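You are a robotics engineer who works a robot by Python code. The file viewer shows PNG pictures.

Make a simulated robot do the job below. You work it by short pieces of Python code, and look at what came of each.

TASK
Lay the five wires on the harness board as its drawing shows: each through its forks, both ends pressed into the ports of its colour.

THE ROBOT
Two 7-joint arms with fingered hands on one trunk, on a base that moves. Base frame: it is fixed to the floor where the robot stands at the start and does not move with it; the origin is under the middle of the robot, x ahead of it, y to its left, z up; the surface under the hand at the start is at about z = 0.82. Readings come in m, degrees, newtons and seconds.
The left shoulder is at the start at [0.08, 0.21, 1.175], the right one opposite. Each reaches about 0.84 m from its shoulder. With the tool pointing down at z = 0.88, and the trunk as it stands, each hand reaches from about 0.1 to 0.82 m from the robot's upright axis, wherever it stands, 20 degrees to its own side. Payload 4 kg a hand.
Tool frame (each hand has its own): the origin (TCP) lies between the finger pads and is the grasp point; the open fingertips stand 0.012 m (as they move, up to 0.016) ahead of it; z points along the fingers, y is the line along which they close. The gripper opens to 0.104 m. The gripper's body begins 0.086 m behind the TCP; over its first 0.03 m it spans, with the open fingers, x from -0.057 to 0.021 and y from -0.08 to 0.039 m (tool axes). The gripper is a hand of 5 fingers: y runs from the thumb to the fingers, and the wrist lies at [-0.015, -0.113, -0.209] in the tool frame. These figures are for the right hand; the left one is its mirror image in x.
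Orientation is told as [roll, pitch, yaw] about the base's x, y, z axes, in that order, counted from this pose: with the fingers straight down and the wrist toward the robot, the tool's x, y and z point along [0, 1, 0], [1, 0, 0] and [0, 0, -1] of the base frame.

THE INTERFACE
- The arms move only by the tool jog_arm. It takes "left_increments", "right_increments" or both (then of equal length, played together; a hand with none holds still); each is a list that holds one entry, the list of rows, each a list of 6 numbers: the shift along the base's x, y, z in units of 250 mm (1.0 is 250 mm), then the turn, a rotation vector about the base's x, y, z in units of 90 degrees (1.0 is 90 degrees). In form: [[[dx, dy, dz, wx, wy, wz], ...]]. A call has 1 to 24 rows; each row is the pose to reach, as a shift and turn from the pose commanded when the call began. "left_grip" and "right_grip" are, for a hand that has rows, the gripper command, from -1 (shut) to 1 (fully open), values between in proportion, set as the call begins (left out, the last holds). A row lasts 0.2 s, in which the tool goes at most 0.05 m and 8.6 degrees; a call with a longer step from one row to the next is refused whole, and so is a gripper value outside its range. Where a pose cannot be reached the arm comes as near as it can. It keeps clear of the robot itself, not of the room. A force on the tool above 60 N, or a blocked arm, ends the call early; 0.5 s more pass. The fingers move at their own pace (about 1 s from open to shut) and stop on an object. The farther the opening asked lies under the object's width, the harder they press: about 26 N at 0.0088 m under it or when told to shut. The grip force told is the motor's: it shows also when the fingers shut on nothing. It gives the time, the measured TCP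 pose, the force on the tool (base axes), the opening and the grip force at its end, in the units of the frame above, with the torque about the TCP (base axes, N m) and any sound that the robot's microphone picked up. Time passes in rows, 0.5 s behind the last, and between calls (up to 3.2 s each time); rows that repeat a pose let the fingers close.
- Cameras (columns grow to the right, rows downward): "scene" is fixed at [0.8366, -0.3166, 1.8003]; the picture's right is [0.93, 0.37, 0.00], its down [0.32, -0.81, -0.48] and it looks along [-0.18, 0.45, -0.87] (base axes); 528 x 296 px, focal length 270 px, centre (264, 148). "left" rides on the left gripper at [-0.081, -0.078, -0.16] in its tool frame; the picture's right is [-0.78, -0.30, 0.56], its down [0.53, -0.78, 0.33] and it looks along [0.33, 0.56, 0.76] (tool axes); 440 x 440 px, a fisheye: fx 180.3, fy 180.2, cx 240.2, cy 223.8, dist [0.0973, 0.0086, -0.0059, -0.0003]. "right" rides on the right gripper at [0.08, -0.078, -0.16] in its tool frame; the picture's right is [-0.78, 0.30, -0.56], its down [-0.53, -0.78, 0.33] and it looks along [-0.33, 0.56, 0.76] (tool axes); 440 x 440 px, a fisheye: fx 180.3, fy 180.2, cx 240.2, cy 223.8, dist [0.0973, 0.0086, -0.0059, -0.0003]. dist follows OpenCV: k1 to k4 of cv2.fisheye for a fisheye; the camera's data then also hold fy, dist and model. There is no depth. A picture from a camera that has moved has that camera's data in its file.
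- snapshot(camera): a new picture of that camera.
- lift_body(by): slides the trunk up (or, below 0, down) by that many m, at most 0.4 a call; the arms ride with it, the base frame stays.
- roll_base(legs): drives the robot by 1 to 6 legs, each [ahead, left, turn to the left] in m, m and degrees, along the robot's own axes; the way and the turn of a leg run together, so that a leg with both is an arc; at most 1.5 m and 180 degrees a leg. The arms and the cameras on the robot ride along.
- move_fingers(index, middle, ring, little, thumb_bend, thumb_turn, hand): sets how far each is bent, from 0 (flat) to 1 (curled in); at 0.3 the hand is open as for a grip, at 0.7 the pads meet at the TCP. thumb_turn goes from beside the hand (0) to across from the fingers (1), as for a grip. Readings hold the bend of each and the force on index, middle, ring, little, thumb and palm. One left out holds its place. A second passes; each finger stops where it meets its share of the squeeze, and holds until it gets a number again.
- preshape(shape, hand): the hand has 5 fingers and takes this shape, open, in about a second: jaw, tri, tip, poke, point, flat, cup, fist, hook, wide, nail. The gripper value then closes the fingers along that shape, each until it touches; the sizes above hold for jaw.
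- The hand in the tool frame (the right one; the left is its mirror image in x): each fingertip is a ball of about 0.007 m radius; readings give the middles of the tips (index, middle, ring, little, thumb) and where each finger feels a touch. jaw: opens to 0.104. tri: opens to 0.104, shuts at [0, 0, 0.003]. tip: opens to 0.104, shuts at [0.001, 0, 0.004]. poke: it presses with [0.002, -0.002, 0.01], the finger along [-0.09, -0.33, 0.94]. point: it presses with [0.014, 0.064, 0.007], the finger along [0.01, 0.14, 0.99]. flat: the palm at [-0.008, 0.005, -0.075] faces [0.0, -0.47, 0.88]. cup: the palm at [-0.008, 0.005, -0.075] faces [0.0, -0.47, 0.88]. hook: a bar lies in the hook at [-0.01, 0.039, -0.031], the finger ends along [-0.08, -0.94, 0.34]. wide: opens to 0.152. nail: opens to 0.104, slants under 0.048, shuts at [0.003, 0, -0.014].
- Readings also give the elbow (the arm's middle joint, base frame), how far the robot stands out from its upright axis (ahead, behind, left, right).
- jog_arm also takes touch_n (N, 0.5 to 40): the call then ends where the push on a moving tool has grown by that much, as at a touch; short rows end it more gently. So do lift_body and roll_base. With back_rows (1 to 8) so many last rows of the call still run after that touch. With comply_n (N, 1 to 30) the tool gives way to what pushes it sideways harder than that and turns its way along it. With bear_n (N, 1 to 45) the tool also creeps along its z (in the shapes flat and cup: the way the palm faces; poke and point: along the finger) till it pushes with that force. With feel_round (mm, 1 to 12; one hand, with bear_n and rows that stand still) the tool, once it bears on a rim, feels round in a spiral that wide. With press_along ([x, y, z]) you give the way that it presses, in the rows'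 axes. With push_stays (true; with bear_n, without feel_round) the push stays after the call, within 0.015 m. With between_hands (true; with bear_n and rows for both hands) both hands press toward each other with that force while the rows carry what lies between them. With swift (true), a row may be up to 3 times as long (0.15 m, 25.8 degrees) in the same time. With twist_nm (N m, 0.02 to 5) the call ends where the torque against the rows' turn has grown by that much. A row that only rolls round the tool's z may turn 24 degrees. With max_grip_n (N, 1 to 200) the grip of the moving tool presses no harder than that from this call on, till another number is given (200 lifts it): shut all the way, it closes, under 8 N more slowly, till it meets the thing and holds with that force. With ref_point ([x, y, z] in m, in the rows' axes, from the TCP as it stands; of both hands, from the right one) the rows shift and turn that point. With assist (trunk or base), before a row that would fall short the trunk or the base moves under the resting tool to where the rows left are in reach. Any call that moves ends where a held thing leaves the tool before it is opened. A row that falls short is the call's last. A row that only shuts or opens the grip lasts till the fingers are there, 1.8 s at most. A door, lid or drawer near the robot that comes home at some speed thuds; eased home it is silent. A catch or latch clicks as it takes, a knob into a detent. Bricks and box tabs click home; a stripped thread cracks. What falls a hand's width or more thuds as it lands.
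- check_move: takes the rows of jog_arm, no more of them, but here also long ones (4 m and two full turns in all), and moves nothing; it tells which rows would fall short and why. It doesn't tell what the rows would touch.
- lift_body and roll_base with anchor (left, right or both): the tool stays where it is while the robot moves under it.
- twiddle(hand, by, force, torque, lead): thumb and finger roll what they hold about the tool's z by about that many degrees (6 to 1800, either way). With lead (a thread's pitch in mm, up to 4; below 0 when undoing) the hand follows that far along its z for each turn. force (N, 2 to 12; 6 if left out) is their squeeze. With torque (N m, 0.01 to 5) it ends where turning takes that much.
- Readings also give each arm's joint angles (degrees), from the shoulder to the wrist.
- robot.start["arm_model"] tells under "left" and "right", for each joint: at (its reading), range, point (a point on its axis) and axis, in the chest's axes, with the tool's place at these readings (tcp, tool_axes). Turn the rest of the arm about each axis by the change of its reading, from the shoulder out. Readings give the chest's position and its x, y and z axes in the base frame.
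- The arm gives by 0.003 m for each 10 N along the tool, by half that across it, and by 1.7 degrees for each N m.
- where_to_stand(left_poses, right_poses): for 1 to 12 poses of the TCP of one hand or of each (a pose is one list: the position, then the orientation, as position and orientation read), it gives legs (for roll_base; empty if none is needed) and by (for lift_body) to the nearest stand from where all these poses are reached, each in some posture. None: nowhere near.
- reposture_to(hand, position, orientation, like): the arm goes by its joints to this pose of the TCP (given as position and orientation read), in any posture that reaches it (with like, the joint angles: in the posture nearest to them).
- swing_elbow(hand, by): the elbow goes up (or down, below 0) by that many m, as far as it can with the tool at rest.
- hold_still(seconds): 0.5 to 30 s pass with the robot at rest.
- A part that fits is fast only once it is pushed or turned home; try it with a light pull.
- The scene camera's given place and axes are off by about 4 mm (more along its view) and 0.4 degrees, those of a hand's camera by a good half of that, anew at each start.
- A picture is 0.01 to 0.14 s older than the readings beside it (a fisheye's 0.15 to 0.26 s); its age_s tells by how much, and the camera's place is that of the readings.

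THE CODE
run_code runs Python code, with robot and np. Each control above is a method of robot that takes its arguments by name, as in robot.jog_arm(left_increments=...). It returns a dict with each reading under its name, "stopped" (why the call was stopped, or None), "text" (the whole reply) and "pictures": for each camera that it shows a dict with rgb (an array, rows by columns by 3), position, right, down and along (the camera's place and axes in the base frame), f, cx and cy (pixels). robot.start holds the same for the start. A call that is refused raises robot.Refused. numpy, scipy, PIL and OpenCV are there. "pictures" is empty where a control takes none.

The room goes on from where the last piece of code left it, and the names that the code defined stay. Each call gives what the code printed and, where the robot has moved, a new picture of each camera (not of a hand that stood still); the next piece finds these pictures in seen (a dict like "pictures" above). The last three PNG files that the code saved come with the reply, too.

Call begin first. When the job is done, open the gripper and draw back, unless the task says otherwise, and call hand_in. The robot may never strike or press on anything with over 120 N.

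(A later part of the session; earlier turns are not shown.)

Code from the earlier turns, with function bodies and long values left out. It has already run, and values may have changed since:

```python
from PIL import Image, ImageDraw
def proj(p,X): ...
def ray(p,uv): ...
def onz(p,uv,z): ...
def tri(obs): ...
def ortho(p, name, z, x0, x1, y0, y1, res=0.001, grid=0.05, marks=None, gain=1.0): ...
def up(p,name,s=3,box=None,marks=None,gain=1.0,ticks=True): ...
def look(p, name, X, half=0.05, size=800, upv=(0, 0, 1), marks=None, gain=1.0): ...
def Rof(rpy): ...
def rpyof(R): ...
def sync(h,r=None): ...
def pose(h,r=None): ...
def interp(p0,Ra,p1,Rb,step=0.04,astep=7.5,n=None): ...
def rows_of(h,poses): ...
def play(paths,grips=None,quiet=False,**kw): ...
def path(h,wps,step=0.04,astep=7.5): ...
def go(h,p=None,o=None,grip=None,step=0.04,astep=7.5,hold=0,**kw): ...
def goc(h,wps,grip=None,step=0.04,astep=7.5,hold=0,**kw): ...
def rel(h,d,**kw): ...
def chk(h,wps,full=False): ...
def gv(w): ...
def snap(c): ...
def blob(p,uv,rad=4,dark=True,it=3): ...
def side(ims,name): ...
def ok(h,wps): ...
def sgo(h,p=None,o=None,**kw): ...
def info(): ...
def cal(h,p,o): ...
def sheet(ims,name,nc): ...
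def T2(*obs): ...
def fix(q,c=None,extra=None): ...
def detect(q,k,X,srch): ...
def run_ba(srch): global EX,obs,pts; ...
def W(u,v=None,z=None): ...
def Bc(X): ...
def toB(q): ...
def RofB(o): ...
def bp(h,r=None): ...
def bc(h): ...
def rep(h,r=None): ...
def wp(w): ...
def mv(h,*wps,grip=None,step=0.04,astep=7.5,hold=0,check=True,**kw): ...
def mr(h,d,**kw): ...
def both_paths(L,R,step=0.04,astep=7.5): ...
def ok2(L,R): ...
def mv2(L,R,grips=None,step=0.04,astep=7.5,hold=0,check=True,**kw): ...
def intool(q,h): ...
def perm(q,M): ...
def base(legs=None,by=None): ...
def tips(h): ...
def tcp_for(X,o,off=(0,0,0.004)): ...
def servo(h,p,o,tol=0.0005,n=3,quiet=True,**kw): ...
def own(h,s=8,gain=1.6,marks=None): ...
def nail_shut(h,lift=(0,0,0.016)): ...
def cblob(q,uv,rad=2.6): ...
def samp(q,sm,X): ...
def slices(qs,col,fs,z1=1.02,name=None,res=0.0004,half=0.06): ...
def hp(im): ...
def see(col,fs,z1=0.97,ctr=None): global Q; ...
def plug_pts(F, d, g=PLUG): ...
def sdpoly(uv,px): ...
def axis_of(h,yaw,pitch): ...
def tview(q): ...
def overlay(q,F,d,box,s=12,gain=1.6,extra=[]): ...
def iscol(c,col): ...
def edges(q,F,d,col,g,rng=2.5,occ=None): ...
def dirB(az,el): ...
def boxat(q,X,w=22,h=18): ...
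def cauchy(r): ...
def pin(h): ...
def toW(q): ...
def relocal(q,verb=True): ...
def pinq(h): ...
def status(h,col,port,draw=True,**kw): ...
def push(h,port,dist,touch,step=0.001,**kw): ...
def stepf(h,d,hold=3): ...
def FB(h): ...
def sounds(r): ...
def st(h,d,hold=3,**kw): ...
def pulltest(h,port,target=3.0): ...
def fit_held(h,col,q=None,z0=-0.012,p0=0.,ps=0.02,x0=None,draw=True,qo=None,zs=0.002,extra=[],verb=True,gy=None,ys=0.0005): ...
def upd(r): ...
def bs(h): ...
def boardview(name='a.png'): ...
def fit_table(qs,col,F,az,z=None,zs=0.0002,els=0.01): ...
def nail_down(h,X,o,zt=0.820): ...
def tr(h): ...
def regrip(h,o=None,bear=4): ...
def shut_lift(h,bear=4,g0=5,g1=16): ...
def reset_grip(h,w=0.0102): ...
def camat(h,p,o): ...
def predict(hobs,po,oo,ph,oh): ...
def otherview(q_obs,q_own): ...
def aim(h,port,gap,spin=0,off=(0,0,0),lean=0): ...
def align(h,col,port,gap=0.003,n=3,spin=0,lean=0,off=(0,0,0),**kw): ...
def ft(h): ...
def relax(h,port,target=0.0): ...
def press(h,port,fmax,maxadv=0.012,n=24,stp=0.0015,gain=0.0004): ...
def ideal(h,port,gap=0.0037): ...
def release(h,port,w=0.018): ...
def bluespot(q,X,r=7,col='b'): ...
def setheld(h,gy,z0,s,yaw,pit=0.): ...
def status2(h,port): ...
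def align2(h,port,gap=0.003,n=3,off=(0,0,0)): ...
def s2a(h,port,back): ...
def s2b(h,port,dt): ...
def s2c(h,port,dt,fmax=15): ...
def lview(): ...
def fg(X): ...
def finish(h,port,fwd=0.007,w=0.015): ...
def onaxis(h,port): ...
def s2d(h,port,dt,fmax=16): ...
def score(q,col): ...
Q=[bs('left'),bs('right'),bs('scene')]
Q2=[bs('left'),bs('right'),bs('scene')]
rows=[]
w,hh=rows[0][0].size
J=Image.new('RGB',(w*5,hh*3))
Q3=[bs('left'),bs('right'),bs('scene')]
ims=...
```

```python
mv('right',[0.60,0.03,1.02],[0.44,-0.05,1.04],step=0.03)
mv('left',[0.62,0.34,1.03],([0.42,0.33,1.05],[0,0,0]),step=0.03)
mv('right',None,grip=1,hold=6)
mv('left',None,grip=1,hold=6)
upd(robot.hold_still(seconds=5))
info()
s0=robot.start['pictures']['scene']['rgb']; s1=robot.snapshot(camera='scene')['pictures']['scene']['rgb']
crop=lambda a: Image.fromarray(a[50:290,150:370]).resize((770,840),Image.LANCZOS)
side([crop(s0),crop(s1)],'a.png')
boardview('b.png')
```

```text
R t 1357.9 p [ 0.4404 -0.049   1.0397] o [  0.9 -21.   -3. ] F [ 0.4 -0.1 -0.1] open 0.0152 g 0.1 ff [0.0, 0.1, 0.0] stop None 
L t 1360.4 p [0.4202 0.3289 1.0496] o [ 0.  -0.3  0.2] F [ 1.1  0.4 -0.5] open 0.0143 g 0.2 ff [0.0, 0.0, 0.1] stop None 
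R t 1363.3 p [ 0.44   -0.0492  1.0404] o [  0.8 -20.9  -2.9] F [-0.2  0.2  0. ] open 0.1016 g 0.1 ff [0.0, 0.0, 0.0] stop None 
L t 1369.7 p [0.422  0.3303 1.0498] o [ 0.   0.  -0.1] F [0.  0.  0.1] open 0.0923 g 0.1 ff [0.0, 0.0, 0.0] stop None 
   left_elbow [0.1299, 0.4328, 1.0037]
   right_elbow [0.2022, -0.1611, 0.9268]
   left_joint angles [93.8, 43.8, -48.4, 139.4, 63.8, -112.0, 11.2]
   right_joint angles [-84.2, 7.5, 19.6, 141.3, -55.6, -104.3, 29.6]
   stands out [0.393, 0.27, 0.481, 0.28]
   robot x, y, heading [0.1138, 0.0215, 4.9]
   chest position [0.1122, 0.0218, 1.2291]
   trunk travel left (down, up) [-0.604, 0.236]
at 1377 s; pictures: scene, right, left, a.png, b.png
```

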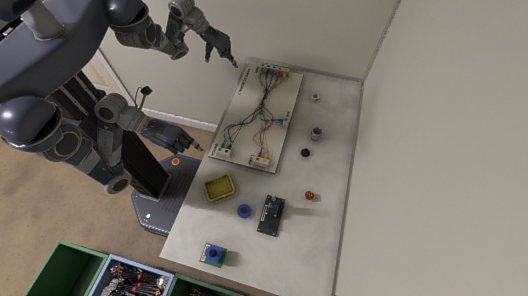

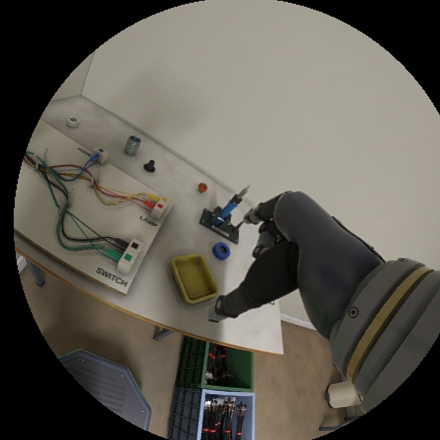

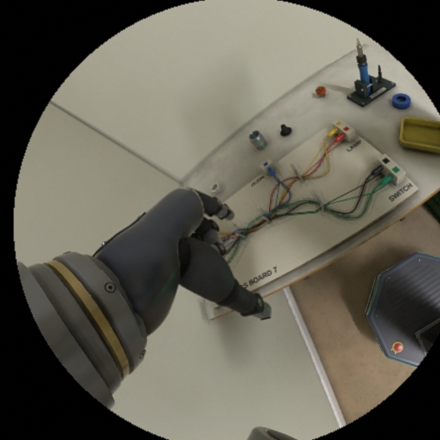

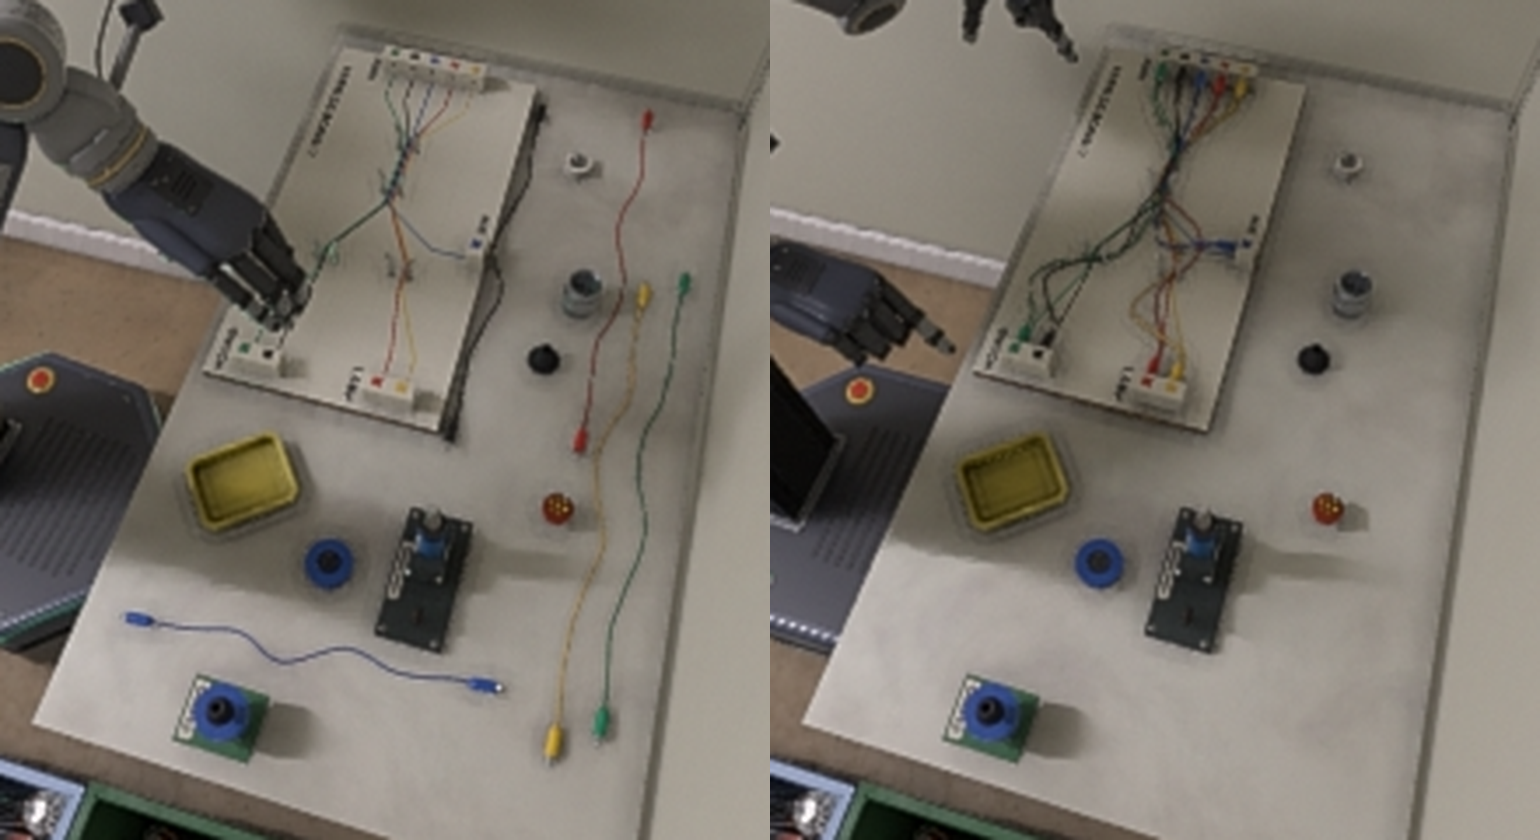

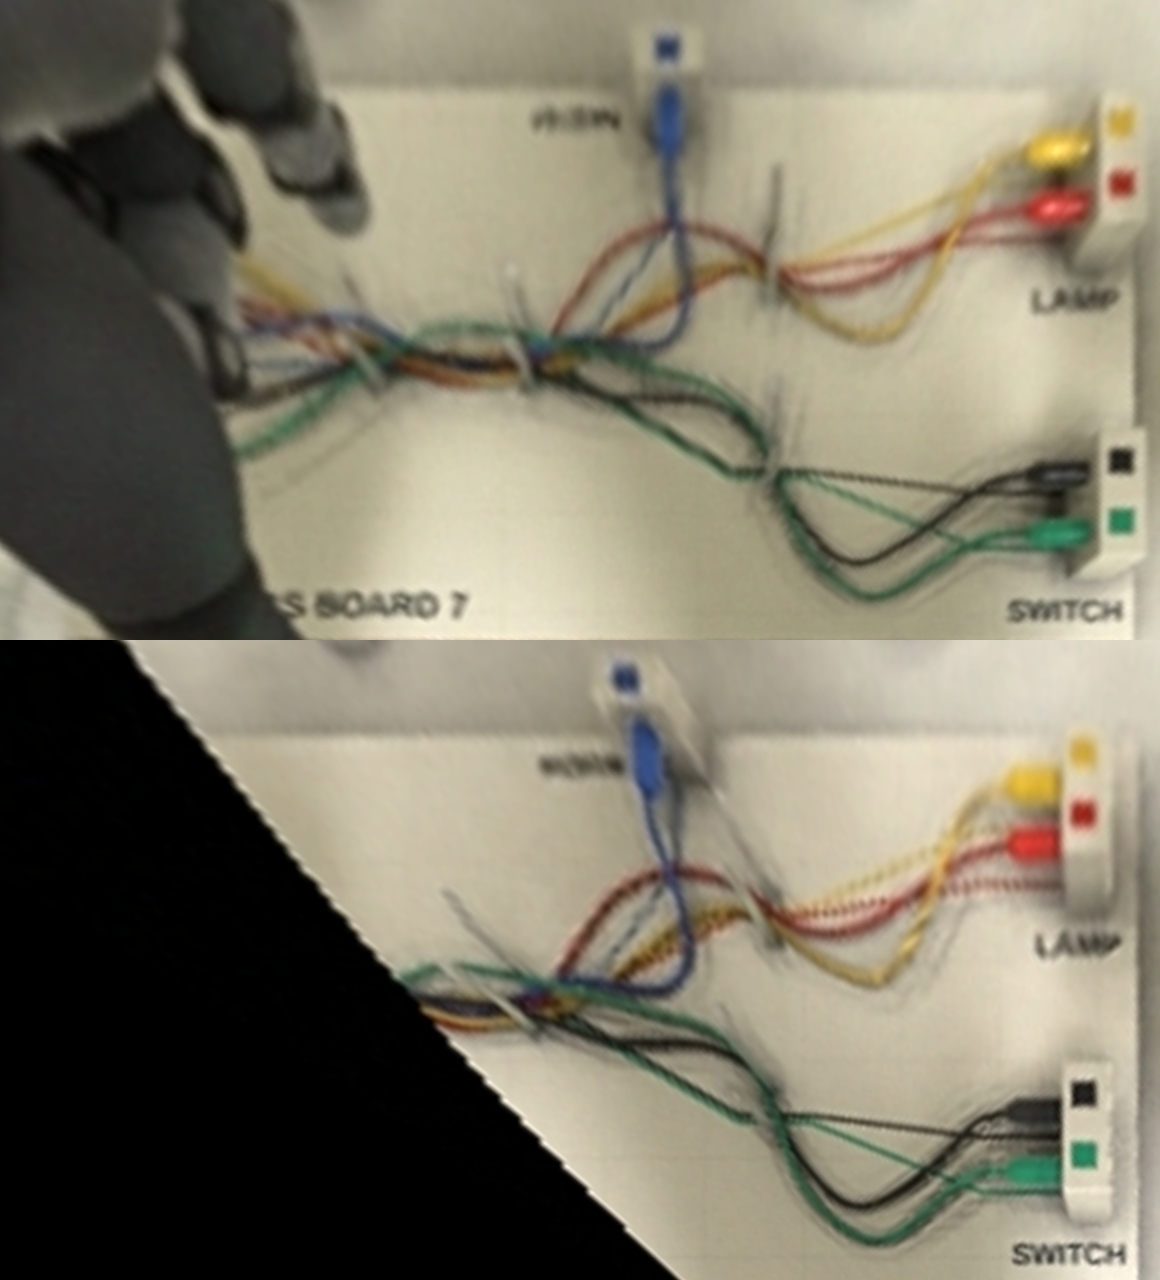

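Request:
hand_in()

```text
Handed in.
```

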